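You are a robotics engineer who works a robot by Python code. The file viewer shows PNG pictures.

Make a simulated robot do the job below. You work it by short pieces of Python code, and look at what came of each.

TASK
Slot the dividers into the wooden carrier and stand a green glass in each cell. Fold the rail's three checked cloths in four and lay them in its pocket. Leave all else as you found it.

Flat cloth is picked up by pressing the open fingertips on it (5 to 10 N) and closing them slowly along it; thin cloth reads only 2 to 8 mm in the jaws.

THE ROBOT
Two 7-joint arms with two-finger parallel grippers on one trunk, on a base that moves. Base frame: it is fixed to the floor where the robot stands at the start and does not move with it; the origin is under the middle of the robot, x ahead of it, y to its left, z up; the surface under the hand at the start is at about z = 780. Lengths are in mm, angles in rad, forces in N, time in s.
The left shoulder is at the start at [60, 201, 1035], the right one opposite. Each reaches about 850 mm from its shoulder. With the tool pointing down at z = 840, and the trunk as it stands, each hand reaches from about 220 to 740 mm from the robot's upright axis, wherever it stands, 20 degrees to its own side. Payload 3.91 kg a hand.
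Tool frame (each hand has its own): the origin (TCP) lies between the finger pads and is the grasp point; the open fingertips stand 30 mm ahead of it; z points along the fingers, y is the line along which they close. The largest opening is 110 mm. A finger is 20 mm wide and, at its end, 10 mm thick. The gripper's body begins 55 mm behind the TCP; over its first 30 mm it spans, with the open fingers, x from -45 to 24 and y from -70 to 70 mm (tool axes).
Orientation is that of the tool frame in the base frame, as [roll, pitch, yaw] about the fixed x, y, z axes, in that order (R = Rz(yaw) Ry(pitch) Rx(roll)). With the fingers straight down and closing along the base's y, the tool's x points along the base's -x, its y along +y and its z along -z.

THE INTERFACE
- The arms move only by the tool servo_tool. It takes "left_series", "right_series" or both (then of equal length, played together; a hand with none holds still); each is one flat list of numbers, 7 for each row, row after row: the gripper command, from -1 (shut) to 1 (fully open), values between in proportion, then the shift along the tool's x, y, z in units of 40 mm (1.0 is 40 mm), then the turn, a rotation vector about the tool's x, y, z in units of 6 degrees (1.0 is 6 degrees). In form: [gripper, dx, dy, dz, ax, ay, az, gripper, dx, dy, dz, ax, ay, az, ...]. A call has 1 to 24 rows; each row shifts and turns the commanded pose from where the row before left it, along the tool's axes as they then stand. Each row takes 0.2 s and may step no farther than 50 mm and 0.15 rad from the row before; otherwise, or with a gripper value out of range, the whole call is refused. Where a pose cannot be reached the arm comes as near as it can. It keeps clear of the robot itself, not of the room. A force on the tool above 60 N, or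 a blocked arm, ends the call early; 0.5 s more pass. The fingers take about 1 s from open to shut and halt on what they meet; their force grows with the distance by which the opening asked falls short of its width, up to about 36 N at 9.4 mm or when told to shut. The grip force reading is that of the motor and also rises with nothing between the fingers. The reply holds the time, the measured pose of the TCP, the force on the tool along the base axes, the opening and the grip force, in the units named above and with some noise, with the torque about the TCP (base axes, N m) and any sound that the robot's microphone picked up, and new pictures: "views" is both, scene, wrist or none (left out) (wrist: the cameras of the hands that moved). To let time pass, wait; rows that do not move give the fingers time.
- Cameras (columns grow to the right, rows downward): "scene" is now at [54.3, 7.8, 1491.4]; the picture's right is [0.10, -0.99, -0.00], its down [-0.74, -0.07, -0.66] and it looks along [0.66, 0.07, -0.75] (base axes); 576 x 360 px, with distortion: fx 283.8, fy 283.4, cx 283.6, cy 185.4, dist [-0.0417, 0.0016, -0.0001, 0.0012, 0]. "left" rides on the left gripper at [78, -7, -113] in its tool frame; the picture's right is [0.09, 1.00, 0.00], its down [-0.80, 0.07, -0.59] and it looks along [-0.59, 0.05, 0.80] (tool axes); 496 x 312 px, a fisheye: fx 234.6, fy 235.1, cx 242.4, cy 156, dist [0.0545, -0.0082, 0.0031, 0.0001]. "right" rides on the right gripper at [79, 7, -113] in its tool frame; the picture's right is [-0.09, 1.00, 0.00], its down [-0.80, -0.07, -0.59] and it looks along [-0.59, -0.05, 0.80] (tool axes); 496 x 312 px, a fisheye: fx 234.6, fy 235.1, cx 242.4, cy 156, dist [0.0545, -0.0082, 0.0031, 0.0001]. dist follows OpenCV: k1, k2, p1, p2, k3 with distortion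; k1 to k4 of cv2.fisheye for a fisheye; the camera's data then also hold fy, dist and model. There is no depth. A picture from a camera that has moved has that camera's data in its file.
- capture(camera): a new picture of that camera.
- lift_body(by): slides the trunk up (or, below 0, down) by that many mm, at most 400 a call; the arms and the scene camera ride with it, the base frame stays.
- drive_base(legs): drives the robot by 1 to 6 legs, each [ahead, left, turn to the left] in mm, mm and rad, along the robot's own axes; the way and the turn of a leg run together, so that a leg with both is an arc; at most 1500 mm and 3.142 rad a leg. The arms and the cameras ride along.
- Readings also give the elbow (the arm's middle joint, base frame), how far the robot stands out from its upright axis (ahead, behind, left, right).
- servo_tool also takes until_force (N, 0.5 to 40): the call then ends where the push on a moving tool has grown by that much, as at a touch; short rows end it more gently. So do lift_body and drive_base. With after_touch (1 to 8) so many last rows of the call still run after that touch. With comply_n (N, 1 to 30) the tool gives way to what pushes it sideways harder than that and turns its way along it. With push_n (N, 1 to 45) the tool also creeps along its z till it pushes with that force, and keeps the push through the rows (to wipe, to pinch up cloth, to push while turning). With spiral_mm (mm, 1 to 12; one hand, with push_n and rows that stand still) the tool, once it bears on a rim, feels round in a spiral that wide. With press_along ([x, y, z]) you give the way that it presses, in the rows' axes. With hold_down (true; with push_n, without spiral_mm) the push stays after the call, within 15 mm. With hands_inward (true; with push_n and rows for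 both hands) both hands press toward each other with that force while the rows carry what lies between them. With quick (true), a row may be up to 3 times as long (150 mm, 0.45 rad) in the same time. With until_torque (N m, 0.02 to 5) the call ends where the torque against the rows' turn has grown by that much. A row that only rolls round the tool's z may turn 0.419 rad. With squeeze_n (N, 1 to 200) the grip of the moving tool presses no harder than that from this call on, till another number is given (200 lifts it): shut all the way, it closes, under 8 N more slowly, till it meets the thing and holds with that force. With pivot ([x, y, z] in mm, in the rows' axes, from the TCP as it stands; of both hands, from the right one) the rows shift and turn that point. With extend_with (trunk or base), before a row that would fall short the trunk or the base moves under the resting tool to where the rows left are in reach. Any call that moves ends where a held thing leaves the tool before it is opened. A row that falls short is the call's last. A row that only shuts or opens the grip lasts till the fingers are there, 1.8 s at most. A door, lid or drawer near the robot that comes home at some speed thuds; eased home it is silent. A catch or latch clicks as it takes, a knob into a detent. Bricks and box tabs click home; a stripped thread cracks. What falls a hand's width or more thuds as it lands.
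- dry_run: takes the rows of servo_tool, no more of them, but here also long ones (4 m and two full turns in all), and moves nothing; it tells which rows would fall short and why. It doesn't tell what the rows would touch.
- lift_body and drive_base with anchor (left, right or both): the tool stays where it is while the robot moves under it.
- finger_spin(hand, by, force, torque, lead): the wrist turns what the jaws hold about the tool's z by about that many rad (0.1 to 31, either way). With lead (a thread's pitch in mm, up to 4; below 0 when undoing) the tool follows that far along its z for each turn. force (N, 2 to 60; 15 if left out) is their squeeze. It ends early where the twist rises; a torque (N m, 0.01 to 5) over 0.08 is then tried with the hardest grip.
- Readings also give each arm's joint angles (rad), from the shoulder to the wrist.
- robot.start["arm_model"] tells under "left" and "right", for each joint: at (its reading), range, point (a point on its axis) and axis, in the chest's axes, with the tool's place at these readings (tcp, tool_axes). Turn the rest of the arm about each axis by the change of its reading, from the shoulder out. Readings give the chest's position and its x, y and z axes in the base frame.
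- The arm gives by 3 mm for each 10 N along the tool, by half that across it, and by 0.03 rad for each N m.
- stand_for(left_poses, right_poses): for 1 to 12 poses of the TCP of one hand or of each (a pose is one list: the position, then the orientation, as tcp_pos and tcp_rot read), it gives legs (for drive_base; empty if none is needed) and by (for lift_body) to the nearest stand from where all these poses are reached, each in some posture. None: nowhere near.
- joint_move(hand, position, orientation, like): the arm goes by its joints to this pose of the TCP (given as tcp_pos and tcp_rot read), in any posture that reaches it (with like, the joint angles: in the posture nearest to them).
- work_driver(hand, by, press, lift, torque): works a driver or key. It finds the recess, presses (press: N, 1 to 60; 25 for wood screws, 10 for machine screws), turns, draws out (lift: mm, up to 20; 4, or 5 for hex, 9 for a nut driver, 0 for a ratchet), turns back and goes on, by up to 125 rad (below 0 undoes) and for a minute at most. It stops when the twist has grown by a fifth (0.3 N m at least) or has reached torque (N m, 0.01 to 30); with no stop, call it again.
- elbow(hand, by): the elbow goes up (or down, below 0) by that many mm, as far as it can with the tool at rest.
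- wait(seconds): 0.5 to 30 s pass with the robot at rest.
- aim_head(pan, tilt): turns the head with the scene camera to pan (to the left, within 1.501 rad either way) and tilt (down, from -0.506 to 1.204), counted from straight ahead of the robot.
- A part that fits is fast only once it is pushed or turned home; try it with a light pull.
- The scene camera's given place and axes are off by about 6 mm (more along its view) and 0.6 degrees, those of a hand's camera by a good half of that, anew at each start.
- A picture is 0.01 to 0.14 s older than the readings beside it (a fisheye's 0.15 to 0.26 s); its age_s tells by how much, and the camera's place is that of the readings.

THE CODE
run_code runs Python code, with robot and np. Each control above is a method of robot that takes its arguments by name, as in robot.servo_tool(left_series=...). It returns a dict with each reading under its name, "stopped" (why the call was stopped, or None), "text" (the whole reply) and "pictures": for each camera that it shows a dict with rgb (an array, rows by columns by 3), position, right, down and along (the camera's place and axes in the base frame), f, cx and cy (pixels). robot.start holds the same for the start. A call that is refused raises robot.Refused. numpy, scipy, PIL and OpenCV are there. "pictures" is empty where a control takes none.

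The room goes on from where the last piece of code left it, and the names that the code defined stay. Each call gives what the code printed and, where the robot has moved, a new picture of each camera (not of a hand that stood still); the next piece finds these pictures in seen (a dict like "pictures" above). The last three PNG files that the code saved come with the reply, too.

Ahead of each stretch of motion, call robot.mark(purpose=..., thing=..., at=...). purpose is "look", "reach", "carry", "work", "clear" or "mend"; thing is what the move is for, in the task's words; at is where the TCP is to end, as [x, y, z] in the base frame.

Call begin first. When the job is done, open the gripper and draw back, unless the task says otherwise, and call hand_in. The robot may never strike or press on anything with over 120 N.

Request:
begin()

```text
The code runs in /workdir/runs/start0.
time_s: 0.0
left_tcp_pos: [428.3, 122.5, 999.4]
left_tcp_rot: [3.142, 0.0, -3.142]
left_contact_force: [0.0, 0.0, 0.0]
left_ft_torque: [0.0, 0.0, 0.0]
left_gripper_width: 110.0
left_gripper_force: 0.1
left_joint angles: [-0.407, 0.407, -0.079, 1.772, -0.337, 1.107, 0.506]
left_elbow: [183.0, 258.0, 1345.0]
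right_tcp_pos: [383.7, -226.7, 999.9]
right_tcp_rot: [-3.142, 0.0, 3.14]
right_contact_force: [0.0, 0.0, 0.0]
right_ft_torque: [0.0, 0.0, 0.0]
right_gripper_width: 110.0
right_gripper_force: 0.1
right_joint angles: [-0.096, 0.175, 0.014, 1.951, -0.398, 1.089, 0.309]
right_elbow: [118.0, -310.0, 1350.0]
trunk travel left (down, up): [-479.0, 111.0]
robot x, y, heading: [-4.3, 1.4, 0.004]
stands out: [480.0, 290.0, 320.0, 380.0]
chest position: [1.6, -0.3, 1035.0]
chest axes: [[1.0, 0.0, -0.0015], [0.0, 1.0, 0.0003], [0.0015, -0.0003, 1.0]]
head pan, tilt: [0.099, 0.845]
at 0 s; pictures: scene, right, left
```

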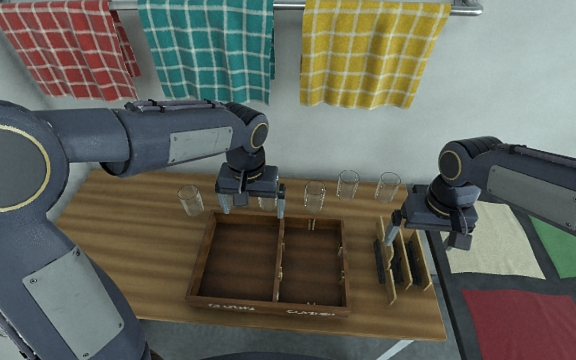

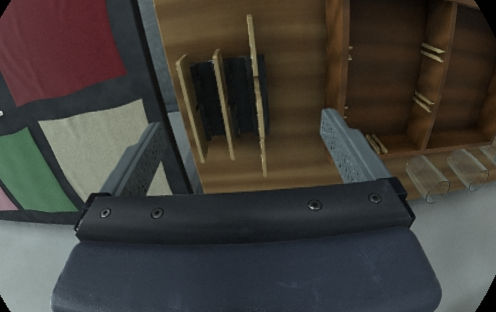

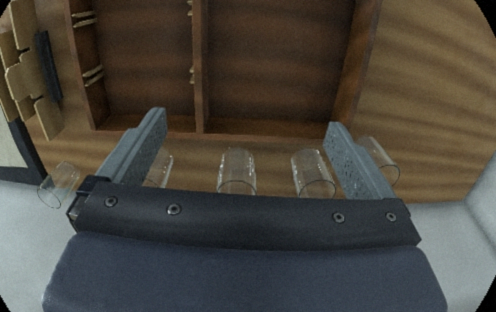

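```python
import cv2, json
from PIL import Image
print(robot.start.keys())
for k,v in robot.start['pictures'].items():
    print(k,{a:b for a,b in v.items() if a!='rgb'})
def save(pic,name,crop=None,s=3):
    im=pic['rgb'] if isinstance(pic,dict) else pic
    if crop: im=im[crop[1]:crop[3],crop[0]:crop[2]]
    im=cv2.resize(im,None,fx=s,fy=s,interpolation=cv2.INTER_CUBIC)
    Image.fromarray(im).save(name)
P0=robot.start['pictures']
save(P0['scene'],'a.png',s=3)
save(P0['left'],'b.png',s=3)
save(P0['right'],'c.png',s=3)
print(robot.start['arm_model'])
print([m for m in dir(robot) if not m.startswith('_')])
```

```text
dict_keys(['stopped', 'text', 'time_s', 'left_tcp_pos', 'left_tcp_rot', 'left_contact_force', 'left_ft_torque', 'left_gripper_width', 'left_gripper_force', 'left_joint angles', 'left_elbow', 'right_tcp_pos', 'right_tcp_rot', 'right_contact_force', 'right_ft_torque', 'right_gripper_width', 'right_gripper_force', 'right_joint angles', 'right_elbow', 'trunk travel left (down, up)', 'robot x, y, heading', 'stands out', 'chest position', 'chest axes', 'head pan, tilt', 'pictures', 'arm_model'])
scene {'position': array([  54.3,    7.8, 1491.4]), 'right': array([ 9.96e-02, -9.95e-01, -4.00e-04]), 'down': array([-0.7449, -0.0743, -0.663 ]), 'along': array([ 0.6597,  0.0664, -0.7486]), 'f': 283.8, 'cx': 283.6, 'cy': 185.4, 'fy': 283.4, 'dist': array([-0.0417,  0.0016, -0.0001,  0.0012,  0.    ]), 'model': 'radial', 'age_s': 0.037}
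right {'position': array([ 305. , -219.5, 1112.6]), 'right': array([0.0892, 0.996 , 0.0014]), 'down': array([ 0.8016, -0.0726,  0.5935]), 'along': array([ 0.5912, -0.0517, -0.8049]), 'f': 234.6, 'cx': 242.4, 'cy': 156.0, 'fy': 235.1, 'dist': array([ 0.0545, -0.0082,  0.0031,  0.0001]), 'model': 'fisheye', 'age_s': 0.154}
left {'position': array([ 349.6,  115.5, 1112.1]), 'right': array([-0.0874,  0.9962,  0.0013]), 'down': array([0.8021, 0.0696, 0.5931]), 'along': array([ 0.5908,  0.0529, -0.8051]), 'f': 234.6, 'cx': 242.4, 'cy': 156.0, 'fy': 235.1, 'dist': array([ 0.0545, -0.0082,  0.0031,  0.0001]), 'model': 'fisheye', 'age_s': 0.191}
{'left': {'at': [-0.40719, 0.40649, -0.07784, 1.77168, -0.33632, 1.10584, 0.50667], 'range': [[-2.25147, 2.25147], [-1.46608, 2.05949], [-2.56563, 2.56563], [0.03491, 2.6529], [-2.86234, 2.86234], [-2.00713, 2.00713], [-3.00197, 3.00197]], 'point': [[58.6, 146.5, -150.9], [58.4, 201.7, 0.3], [95.1, 218.7, 93.3], [180.6, 258.5, 310.2], [258.7, 215.2, 265.6], [424.7, 123.1, 170.9], [424.9, 123.0, 100.9]], 'axis': [[-0.0015, 0.3431, 0.9393], [0.3965, 0.8625, -0.3145], [-0.3616, -0.1681, -0.9171], [0.3297, 0.897, -0.2945], [-0.7824, 0.4341, 0.4465], [0.4856, 0.8742, 0.0009], [-0.0022, 0.0002, 1.0]], 'slides': [False, False, False, False, False, False, False], 'tcp': [425.2, 123.0, -34.1], 'tool_axes': [[-1.0, 0.0004, -0.0022], [0.0004, 1.0, -0.0002], [0.0022, -0.0002, -1.0]]}, 'right': {'at': [-0.09512, 0.17383, 0.01431, 1.95128, -0.39759, 1.08874, 0.30892], 'range': [[-2.25147, 2.25147], [-1.46608, 2.05949], [-2.56563, 2.56563], [0.03491, 2.6529], [-2.86234, 2.86234], [-2.00713, 2.00713], [-3.00197, 3.00197]], 'point': [[58.6, -146.0, -150.8], [58.4, -201.1, 0.4], [75.7, -233.8, 94.8], [116.1, -310.0, 315.1], [200.5, -283.2, 269.1], [380.0,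 -226.2, 171.3], [380.2, -226.2, 101.3]], 'axis': [[0.0015, 0.3427, -0.9395], [-0.0955, 0.9352, 0.341], [0.1707, -0.3221, 0.9312], [-0.1095, 0.933, 0.3428], [0.8458, 0.2686, -0.461], [-0.3031, 0.953, -0.0008], [0.0032, 0.0001, -1.0]], 'slides': [False, False, False, False, False, False, False], 'tcp': [380.6, -226.2, -33.7], 'tool_axes': [[-1.0, 0.0011, -0.0032], [0.0011, 1.0, 0.0001], [0.0032, 0.0001, -1.0]]}}
['Refused', 'start']
at 0 s; pictures: a.png, b.png, c.png
```

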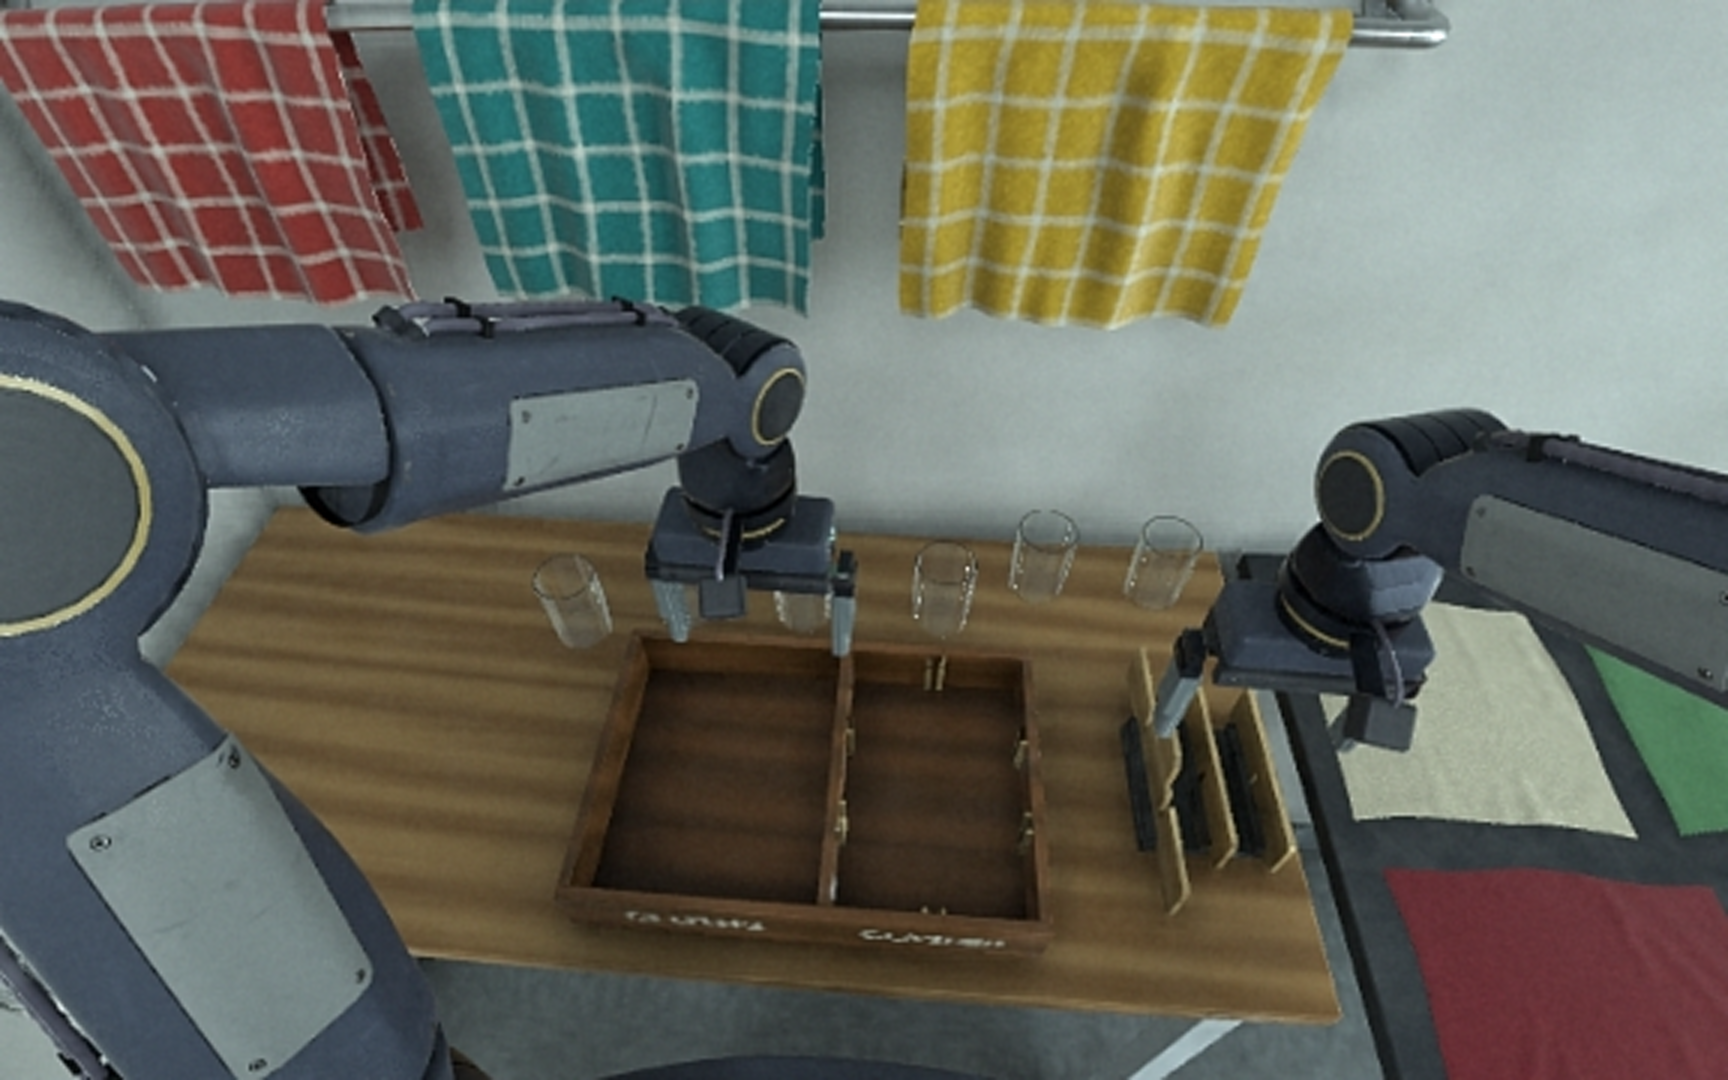

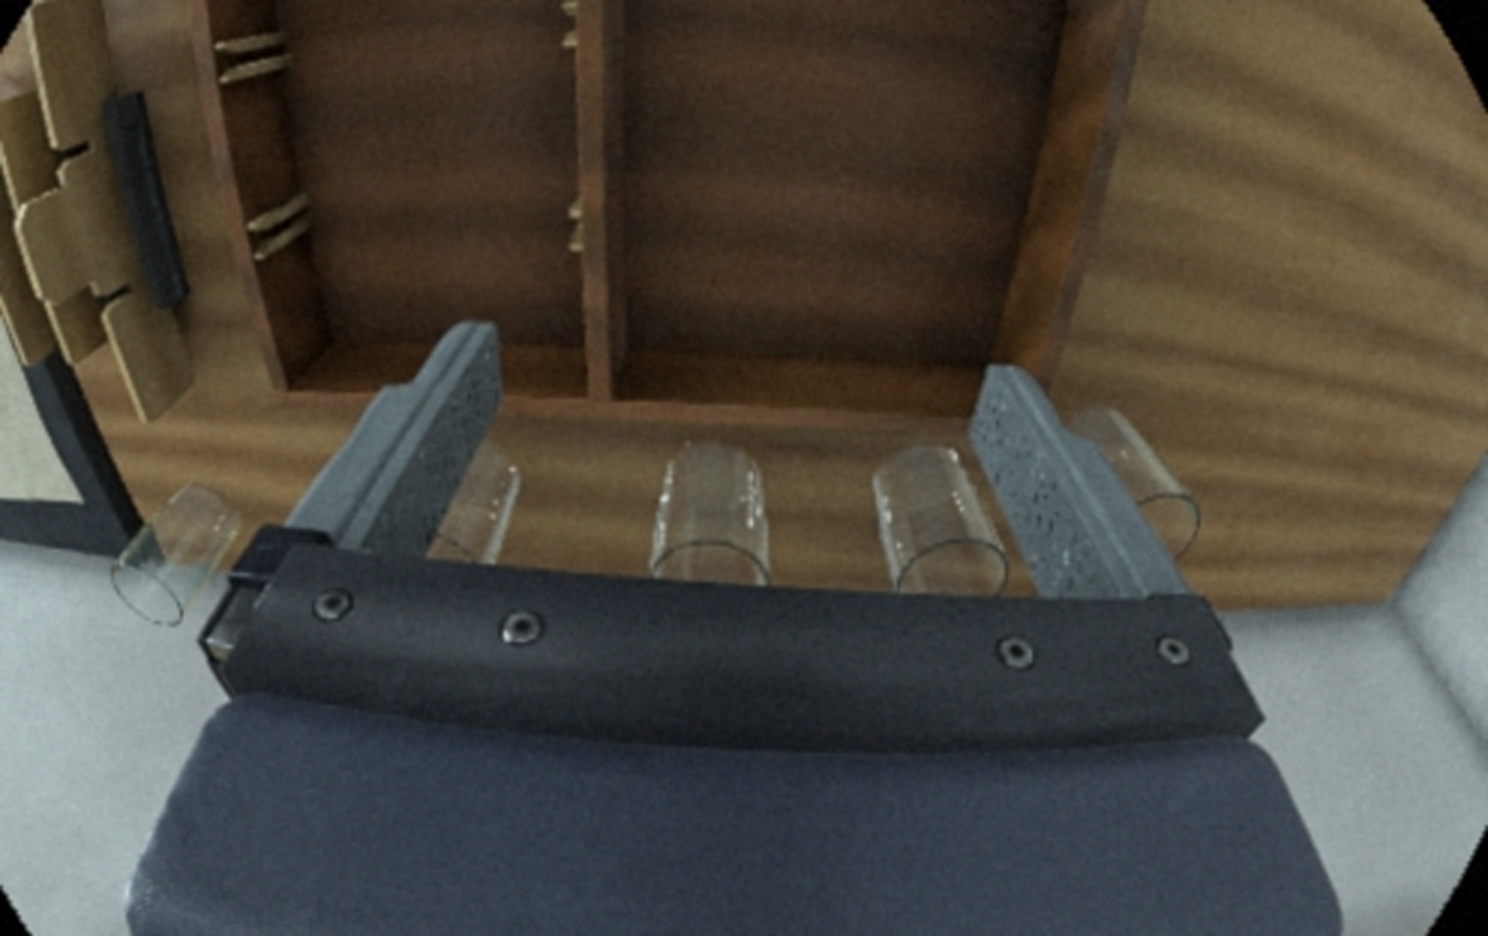

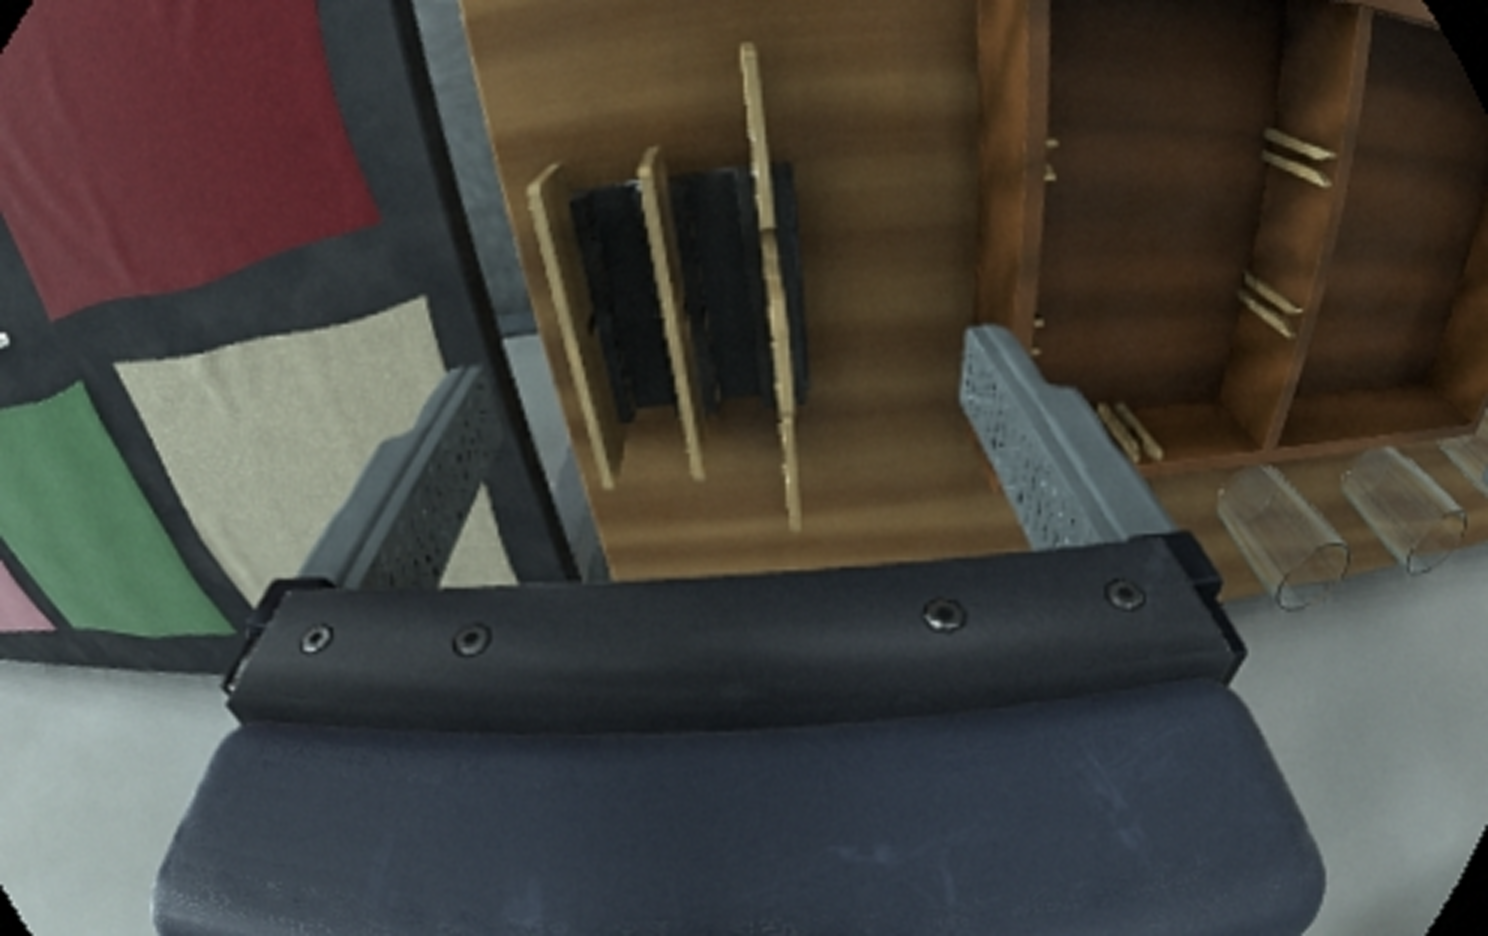

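```python
robot.mark(purpose="look",thing="green glasses and the room",at=[428,122,999])
r1=robot.aim_head(pan=-0.9,tilt=0.6); S_r=r1['pictures']['scene']
save(S_r,'a.png',s=3)
print(r1['text'])
```

```text
time_s: 1.7
left_tcp_pos: [428.5, 122.3, 999.1]
left_tcp_rot: [3.142, -0.002, -3.142]
left_contact_force: [0.0, 0.1, 0.0]
left_ft_torque: [-0.01, 0.0, 0.0]
left_gripper_width: 110.0
left_gripper_force: 0.0
left_joint angles: [-0.407, 0.408, -0.079, 1.77, -0.337, 1.107, 0.506]
left_elbow: [183.0, 258.0, 1345.0]
right_tcp_pos: [383.8, -227.1, 1000.2]
right_tcp_rot: [3.14, -0.002, 3.14]
right_contact_force: [0.0, -0.1, 0.1]
right_ft_torque: [0.01, 0.0, 0.01]
right_gripper_width: 110.0
right_gripper_force: 0.1
right_joint angles: [-0.094, 0.173, 0.014, 1.95, -0.396, 1.091, 0.307]
right_elbow: [118.0, -310.0, 1350.0]
trunk travel left (down, up): [-479.0, 111.0]
robot x, y, heading: [-4.3, 1.4, 0.004]
stands out: [480.0, 290.0, 320.0, 380.0]
chest position: [1.6, -0.3, 1035.0]
chest axes: [[1.0, 0.0, -0.0015], [0.0, 1.0, 0.0003], [0.0015, -0.0003, 1.0]]
head pan, tilt: [-0.901, 0.602]
at 2 s; pictures: scene, a.png
```

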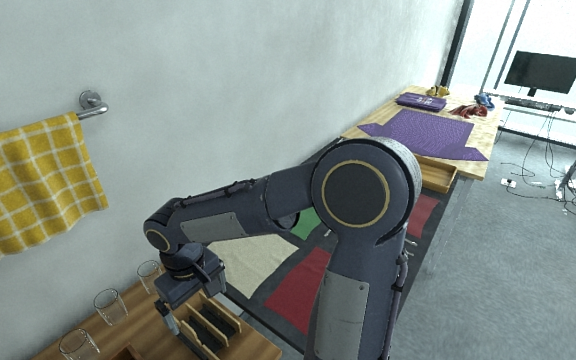

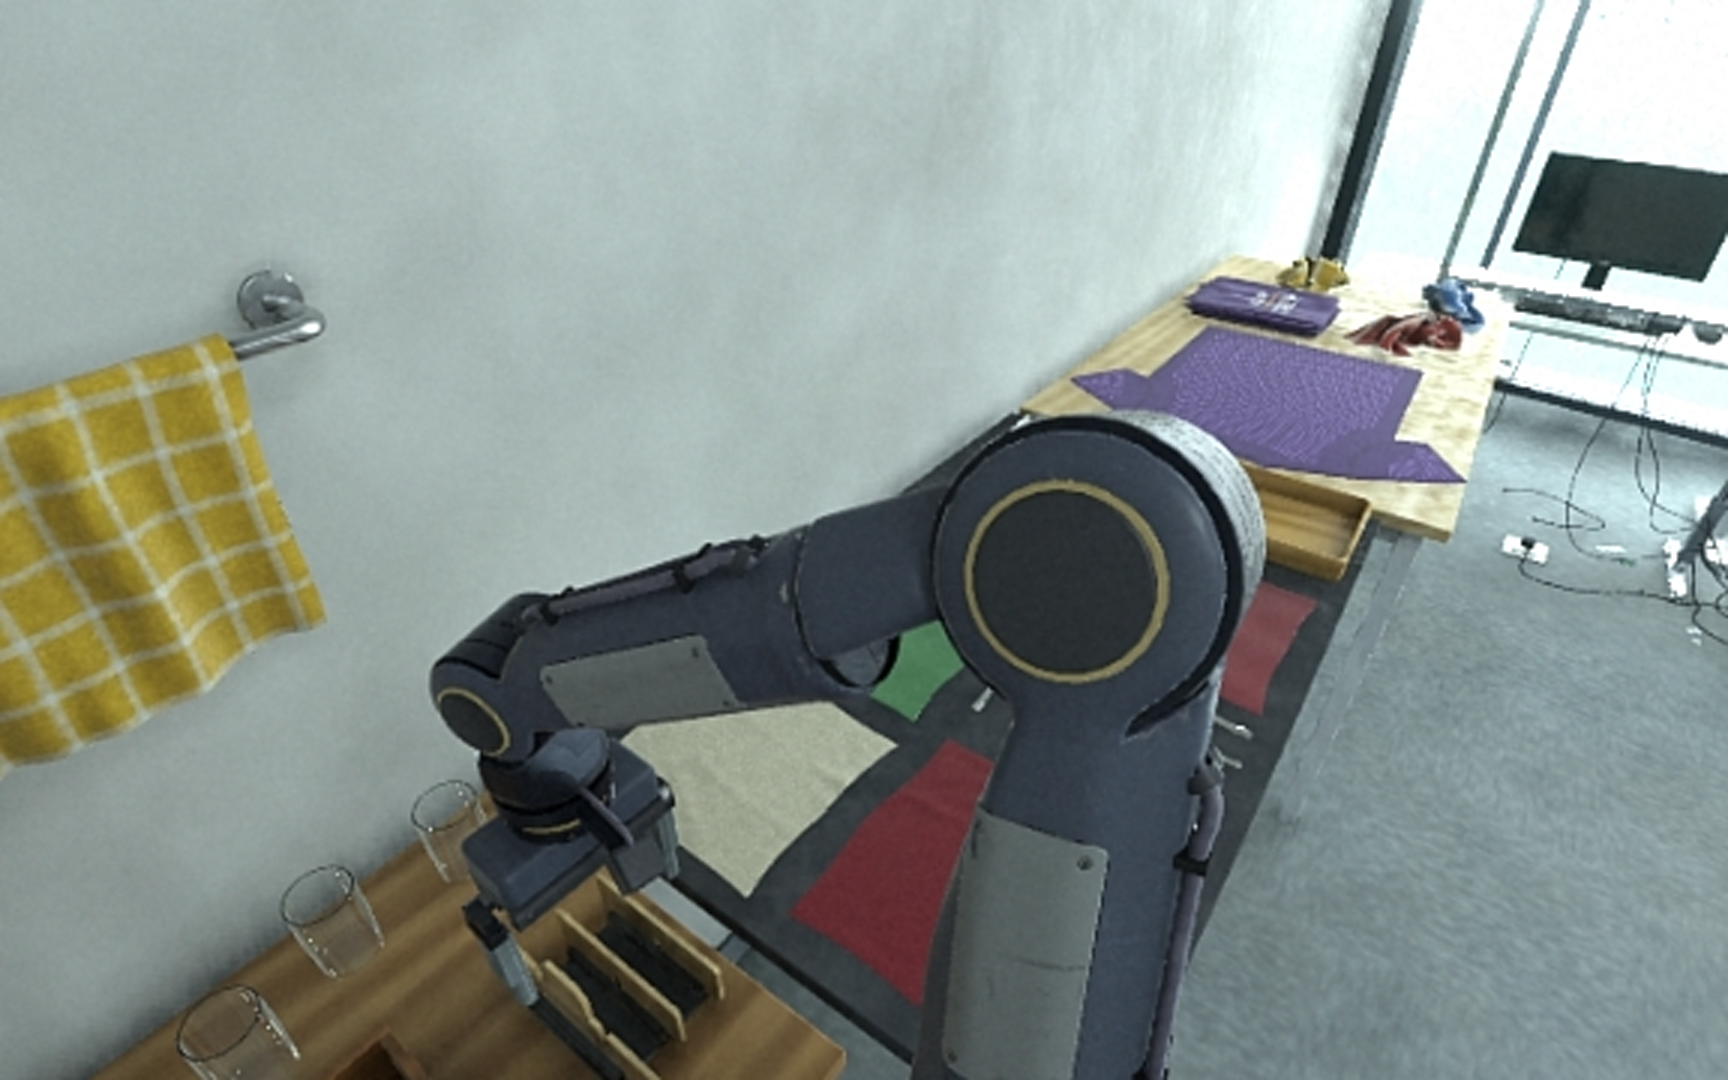

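```python
r1=robot.aim_head(pan=0.9,tilt=0.45); S_l=r1['pictures']['scene']
save(S_l,'a.png',s=3)
```

```text
at 4 s; pictures: scene, a.png
```

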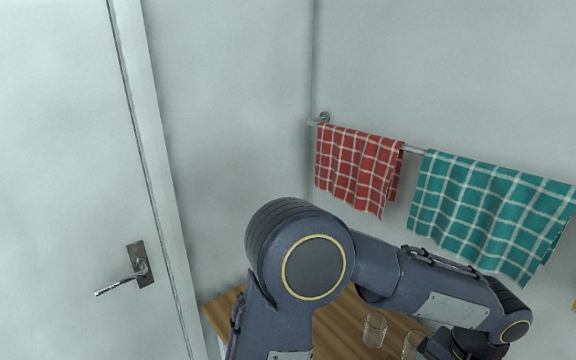

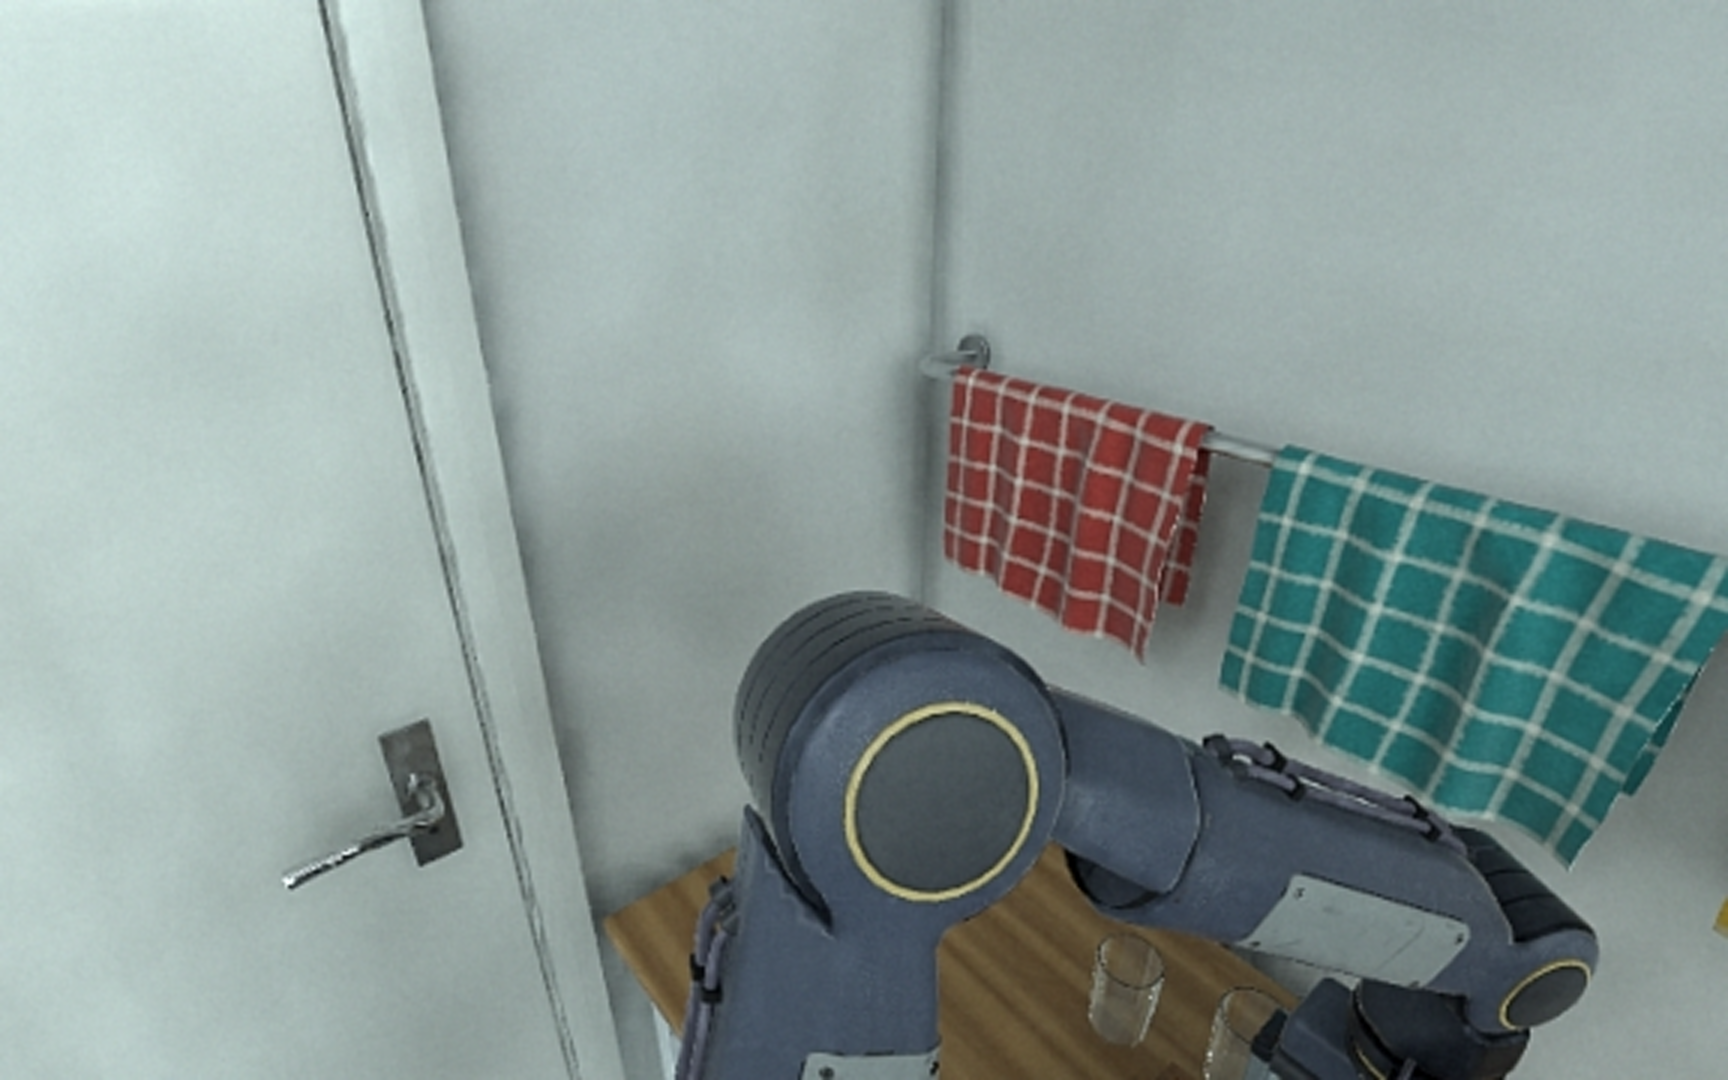

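```python
r1=robot.aim_head(pan=0.0,tilt=0.85)
def cap(cam,n=1):
    ps=[robot.capture(camera=cam)['pictures'][cam] for _ in range(n)]
    p=dict(ps[-1]); p['rgb']=np.clip(np.mean([q['rgb'].astype(float) for q in ps],0)+0.5,0,255).astype(np.uint8)
    return p
S0=cap('scene',6); L0=cap('left',6); R0=cap('right',6)
save(S0,'a.png',crop=(120,140,420,340),s=6)
save(L0,'b.png',crop=(0,100,440,240),s=4)
save(R0,'c.png',crop=(380,120,496,240),s=8)
print(robot.capture(camera='scene')['text'])
```

```text
taken
at 5 s; pictures: scene, a.png, b.png, c.png
```

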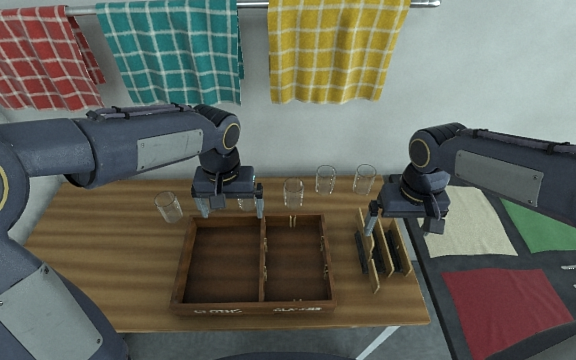

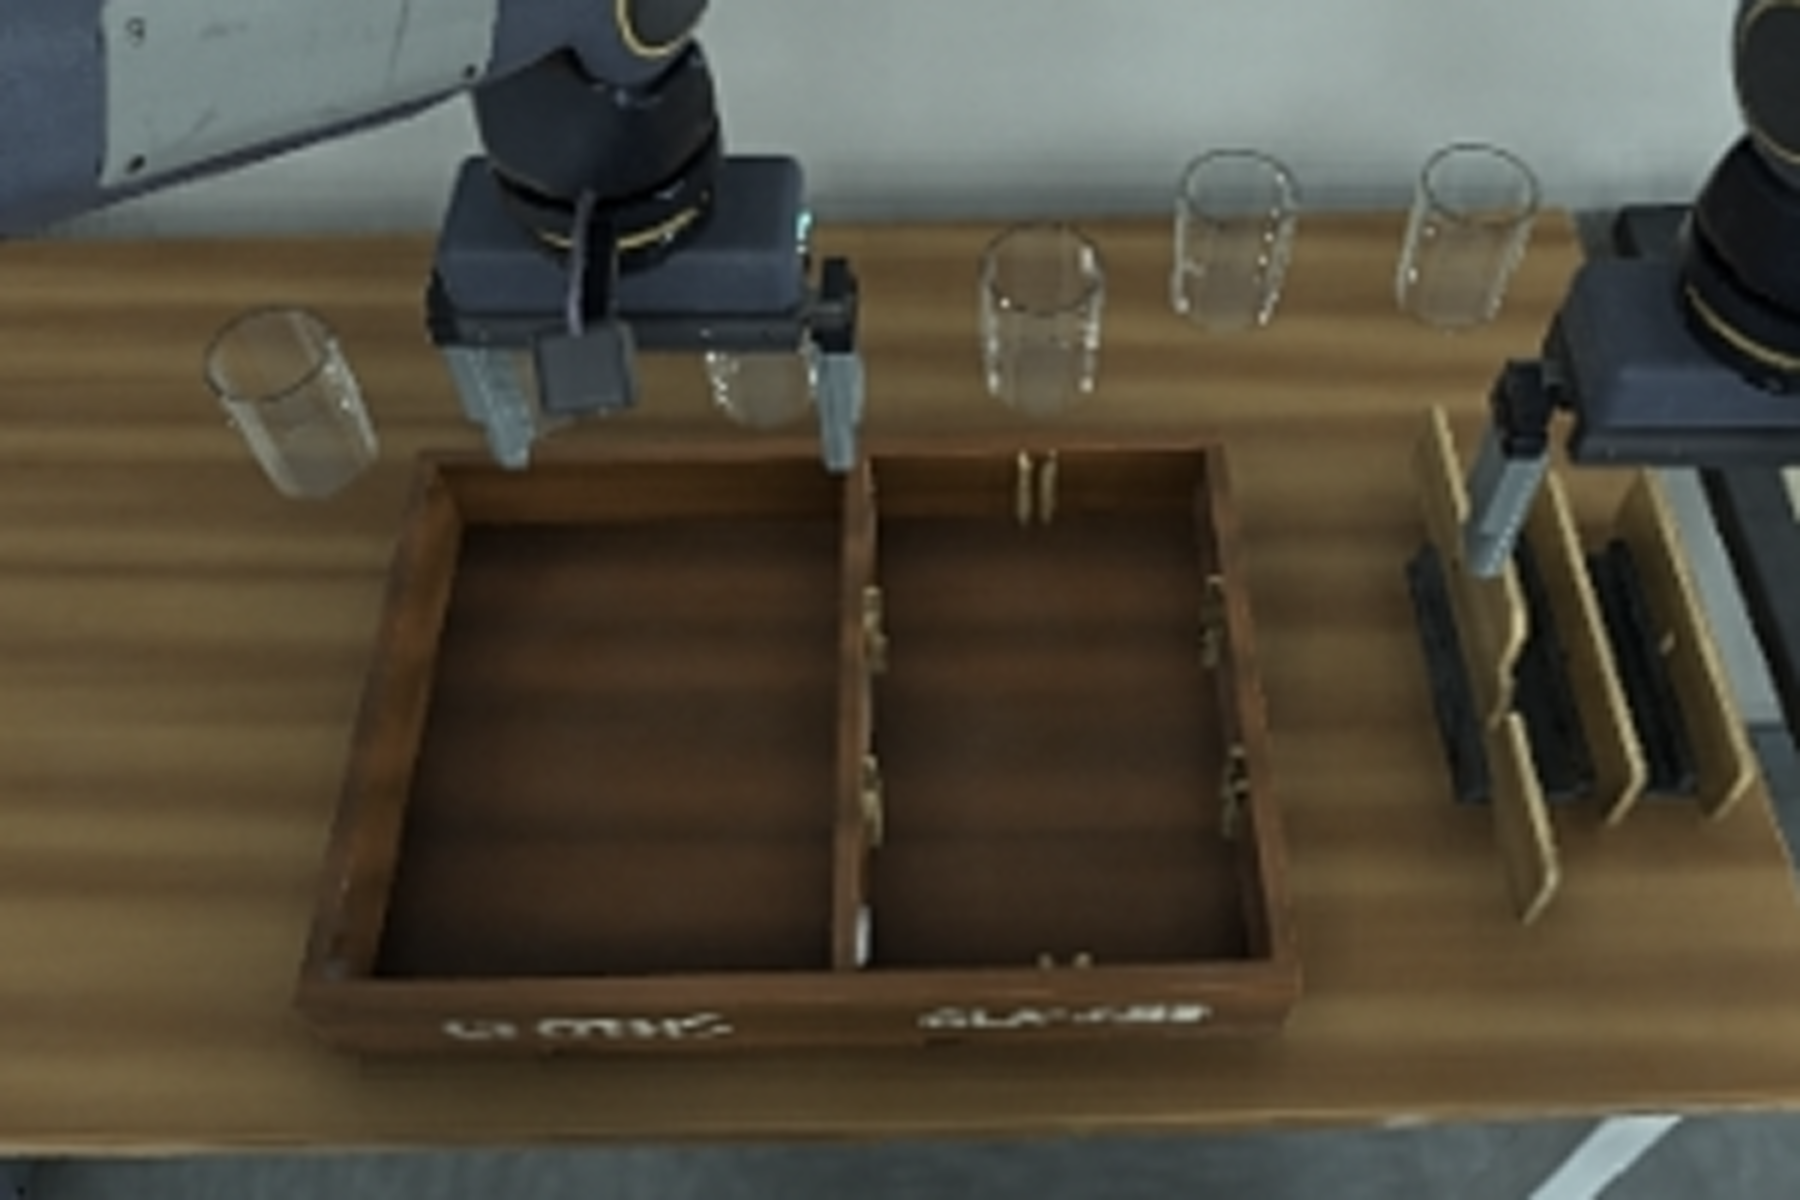

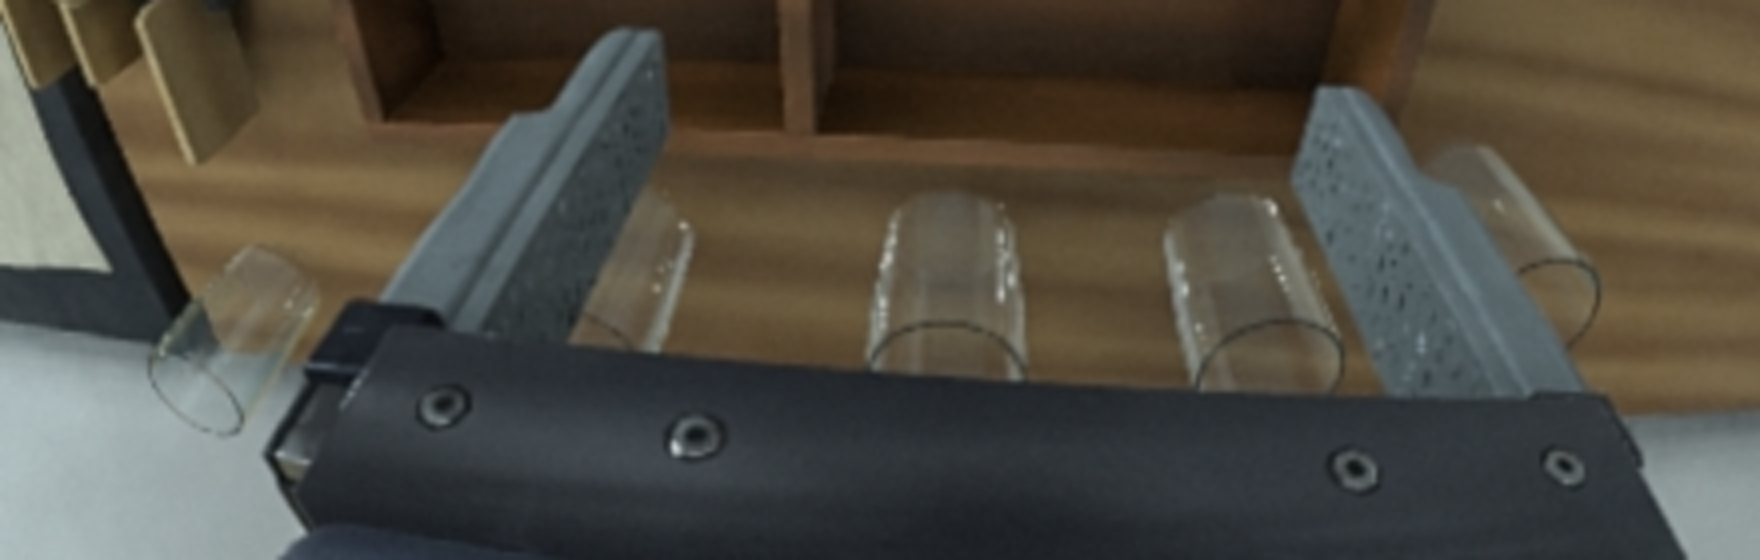

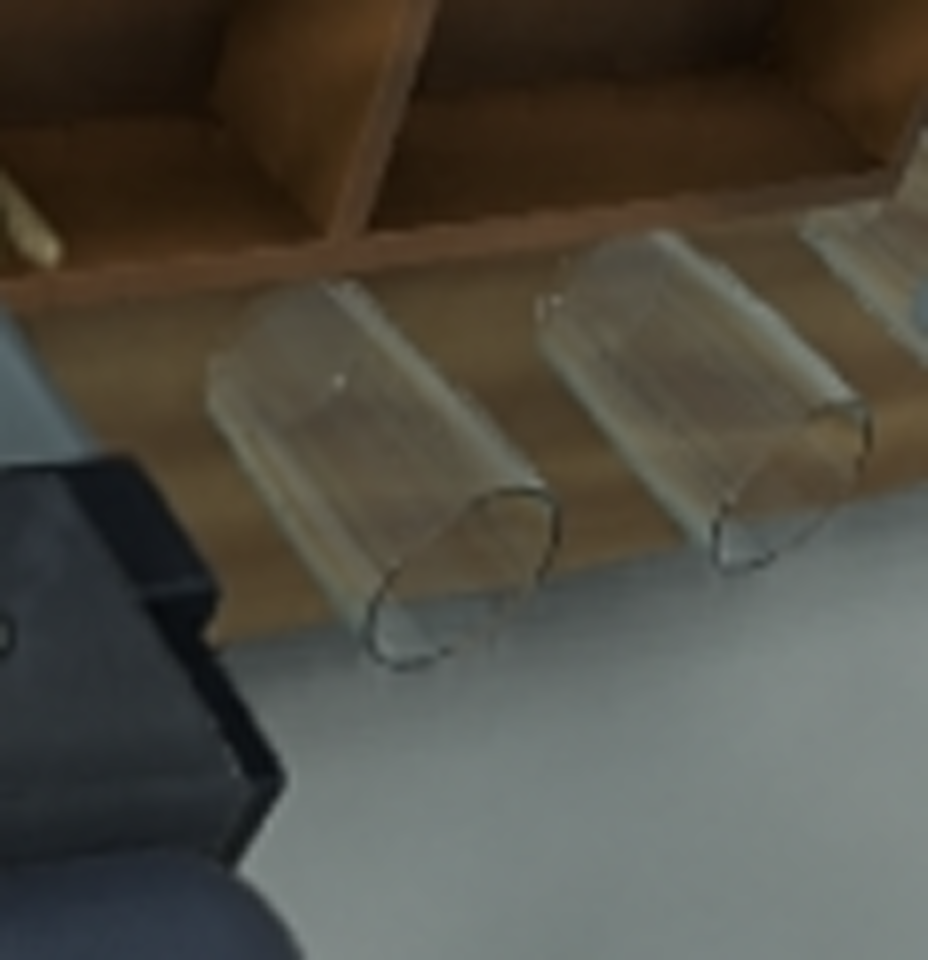

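```python
from scipy.spatial.transform import Rotation as Rot
from scipy.optimize import least_squares
np.set_printoptions(precision=1,suppress=True,linewidth=150)
def Kof(p): return np.array([[p['f'],0,p['cx']],[0,p['fy'],p['cy']],[0,0,1.]])
def Rof(p):
    R=np.array([p['right'],p['down'],p['along']],float).T
    u,s,vt=np.linalg.svd(R); return u@vt
def ray(p,uv):
    uv=np.array(uv,float).reshape(-1,1,2)
    if p['model']=='fisheye':
        xd=(uv[:,0,0]-p['cx'])/p['f']; yd=(uv[:,0,1]-p['cy'])/p['fy']
        td=np.hypot(xd,yd); t=td.copy(); k=p['dist']
        for _ in range(20):
            t=td/(1+k[0]*t**2+k[1]*t**4+k[2]*t**6+k[3]*t**8)
        s=np.sin(t)/np.maximum(td,1e-9)
        d=np.stack([xd*s,yd*s,np.cos(t)],1)
    else:
        n=cv2.undistortPointsIter(uv,Kof(p),np.array(p['dist'],float),None,None,(3,50,1e-9)).reshape(-1,2)
        d=np.c_[n,np.ones(len(n))]; d/=np.linalg.norm(d,axis=1)[:,None]
    return (d@Rof(p).T).squeeze()
def proj(p,X):
    X=np.array(X,float).reshape(-1,3); c=(X-p['position'])@Rof(p)
    if p['model']=='fisheye':
        r=np.hypot(c[:,0],c[:,1]); t=np.arctan2(r,c[:,2]); k=p['dist']
        td=t*(1+k[0]*t**2+k[1]*t**4+k[2]*t**6+k[3]*t**8); s=td/np.maximum(r,1e-9)
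        return np.stack([p['cx']+p['f']*c[:,0]*s,p['cy']+p['fy']*c[:,1]*s],1).squeeze()
    uv,_=cv2.projectPoints(c,np.zeros(3),np.zeros(3),Kof(p),np.array(p['dist'],float))
    return uv.reshape(-1,2).squeeze()
def onz(p,uv,z,ax=2):
    d=np.atleast_2d(ray(p,uv)); t=(z-p['position'][ax])/d[:,ax]
    return (p['position']+d*t[:,None]).squeeze()
def tri(obs):
    A=np.zeros((3,3));b=np.zeros(3)
    for p,uv in obs:
        d=ray(p,uv);M=np.eye(3)-np.outer(d,d);A+=M;b+=M@p['position']
    X=np.linalg.solve(A,b)
    return X,[round(float(np.linalg.norm(proj(p,X)-np.array(uv))),2) for p,uv in obs]
def c2p(uv,crop,s): # coords in enlarged crop -> pixel
    uv=np.array(uv,float); return (uv+0.5)/s-0.5+np.array(crop[:2])
def ortho(p,z,xr,yr,res=0.5,name=None,grid=50):
    # top view: up = +x, left = +y
    xs=np.arange(xr[1],xr[0],-res); ys=np.arange(yr[1],yr[0],-res)
    Y,X=np.meshgrid(ys,xs); W=np.stack([X.ravel(),Y.ravel(),np.full(X.size,z)],1)
    uv=proj(p,W).astype(np.float32).reshape(X.shape+(2,))
    im=cv2.remap(p['rgb'],uv[...,0],uv[...,1],cv2.INTER_CUBIC)
    if grid:
        ov=im.copy()
        for x in np.arange(np.ceil(xr[0]/grid)*grid,xr[1],grid):
            r=int(round((xr[1]-x)/res)); cv2.line(ov,(0,r),(im.shape[1],r),(0,255,255),1); cv2.putText(im,str(int(x)),(2,r-2),0,0.45,(255,255,0),1); cv2.putText(ov,str(int(x)),(2,r-2),0,0.45,(255,255,0),1)
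        for y in np.arange(np.ceil(yr[0]/grid)*grid,yr[1],grid):
            c=int(round((yr[1]-y)/res)); cv2.line(ov,(c,0),(c,im.shape[0]),(0,255,255),1); cv2.putText(im,str(int(y)),(c+2,12),0,0.45,(255,255,0),1);cv2.putText(ov,str(int(y)),(c+2,12),0,0.45,(255,255,0),1)
        im=cv2.addWeighted(im,0.75,ov,0.25,0)
    if name: Image.fromarray(im).save(name)
    return im
cr=(120,140,420,340)
g=[(318,465),(770,400),(1040,385),(1228,300),(1455,300)]
print('glass bases',onz(S0,c2p(g,cr,6),780))
cr2=(0,100,440,240)
print('left cam bases',onz(L0,c2p([(268,280),(650,230),(950,235),(1222,235),(1465,180)],cr2,4),780))
# carrier top corners
print(tri([(S0,c2p((1222,445),cr,6)),(L0,c2p((370,125),cr2,4))]))
print(tri([(S0,c2p((857,455),cr,6)),(L0,c2p((798,138),cr2,4)),(R0,c2p((343,240),(380,120),8))]))
print('table',onz(S0,[(60,179),(381,175),(430,322),(120,332)],780))
ortho(S0,780,(150,850),(-450,750),res=0.7,name='a.png')
```

```text
glass bases [[ 548.3  340.   780. ]
 [ 590.5  112.4  780. ]
 [ 600.6  -28.8  780. ]
 [ 659.4 -133.1  780. ]
 [ 659.4 -258.   780. ]]
left cam bases [[ 663.5 -245.7  780. ]
 [ 608.1   -8.1  780. ]
 [ 598.9  128.5  780. ]
 [ 588.4  250.7  780. ]
 [ 547.5  361.2  780. ]]
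(array([ 538.1, -115.3,  813.9]), [0.1, 0.18])
(array([517.1,  66.2, 839.3]), [2.47, 3.74, 1.66])
table [[ 706.6  784.6  780. ]
 [ 725.7 -335.8  780. ]
 [ 245.8 -347.1  780. ]
 [ 221.1  382.9  780. ]]
at 5 s; pictures: a.png
```

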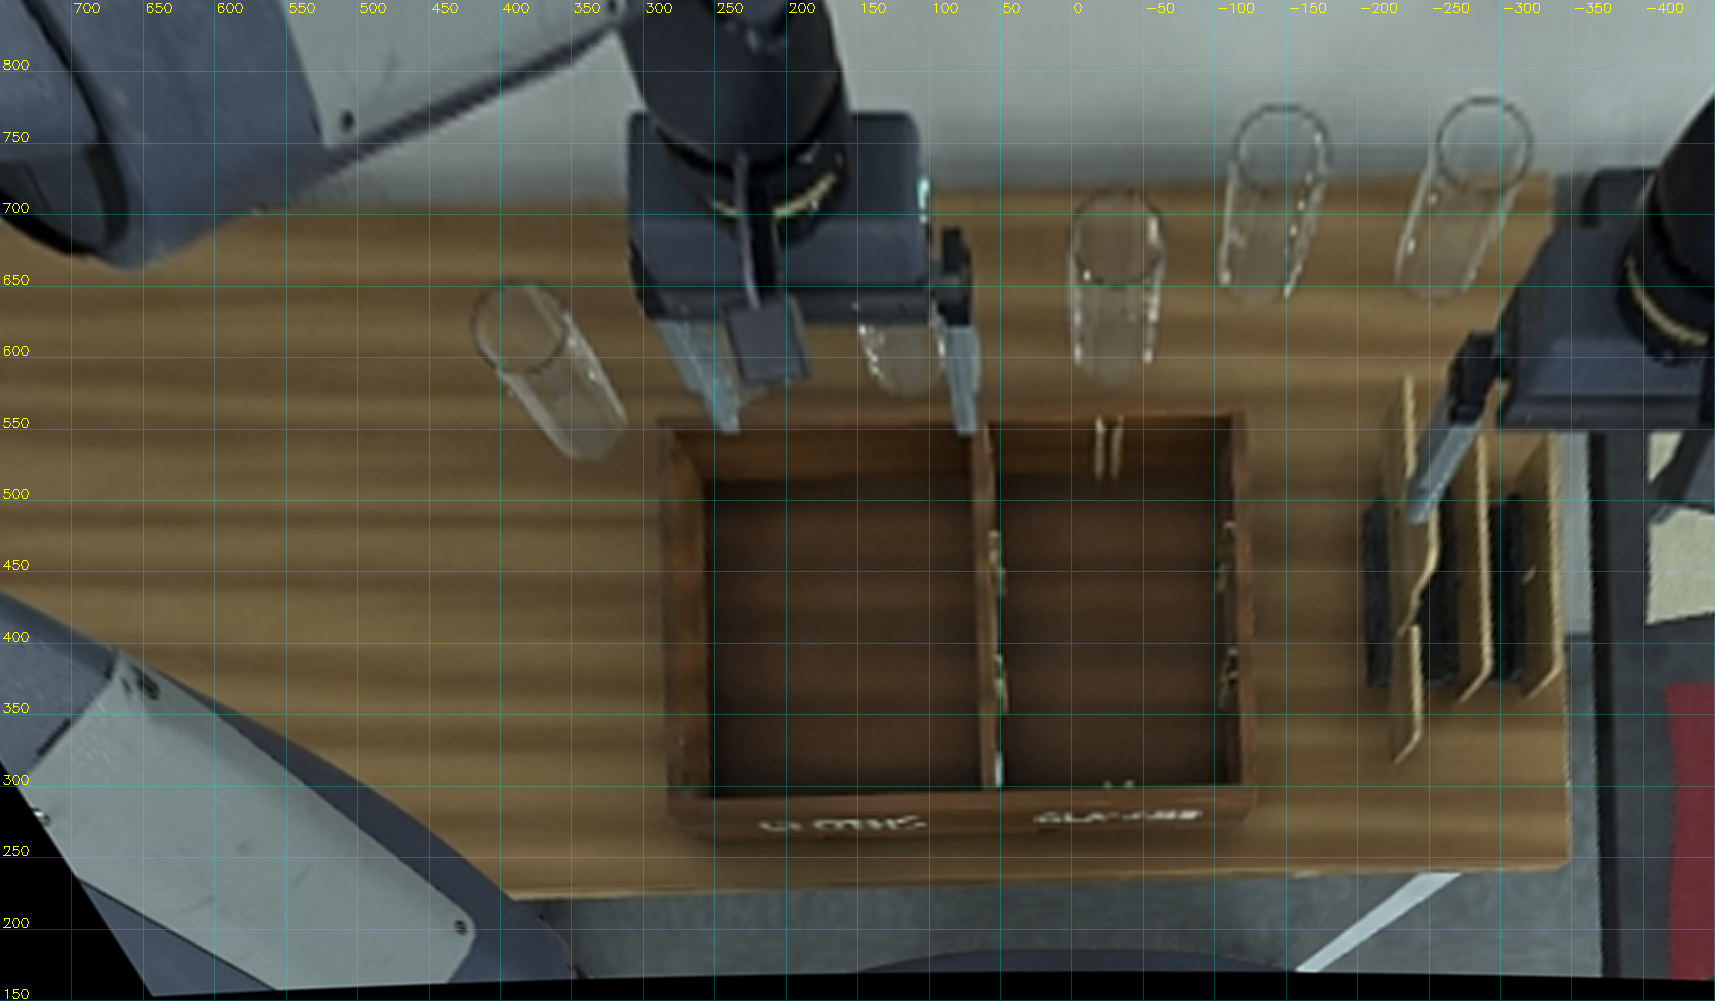

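```python
def zoom(p,crop,s,name,pts=None,gamma=0.75,ticks=10):
    im=p['rgb'][crop[1]:crop[3],crop[0]:crop[2]]
    im=(255*(im/255.)**gamma).astype(np.uint8)
    im=cv2.resize(im,None,fx=s,fy=s,interpolation=cv2.INTER_CUBIC).copy()
    if ticks:
        for u in range(int(np.ceil(crop[0]/ticks)*ticks),crop[2],ticks):
            c=int(round((u-crop[0]+0.5)*s-0.5)); cv2.line(im,(c,0),(c,6),(255,255,0),1)
            if u%(2*ticks)==0: cv2.putText(im,str(u),(c-12,18),0,0.4,(255,255,0),1)
        for v in range(int(np.ceil(crop[1]/ticks)*ticks),crop[3],ticks):
            c=int(round((v-crop[1]+0.5)*s-0.5)); cv2.line(im,(0,c),(6,c),(255,255,0),1)
            if v%(2*ticks)==0: cv2.putText(im,str(v),(8,c+4),0,0.4,(255,255,0),1)
    if pts is not None:
        for q in np.atleast_2d(pts):
            c=((np.array(q)-crop[:2]+0.5)*s-0.5)
            if np.all(np.isfinite(c)) and np.abs(c).max()<1e5: cv2.circle(im,(int(round(c[0])),int(round(c[1]))),2,(255,0,0),-1)
    Image.fromarray(im).save(name)
zoom(R0,(160,0,300,190),6,'a.png')
zoom(R0,(310,0,496,190),6,'b.png')
zoom(L0,(0,0,220,160),7,'c.png')
```

```text
at 5 s; pictures: a.png, b.png, c.png
```

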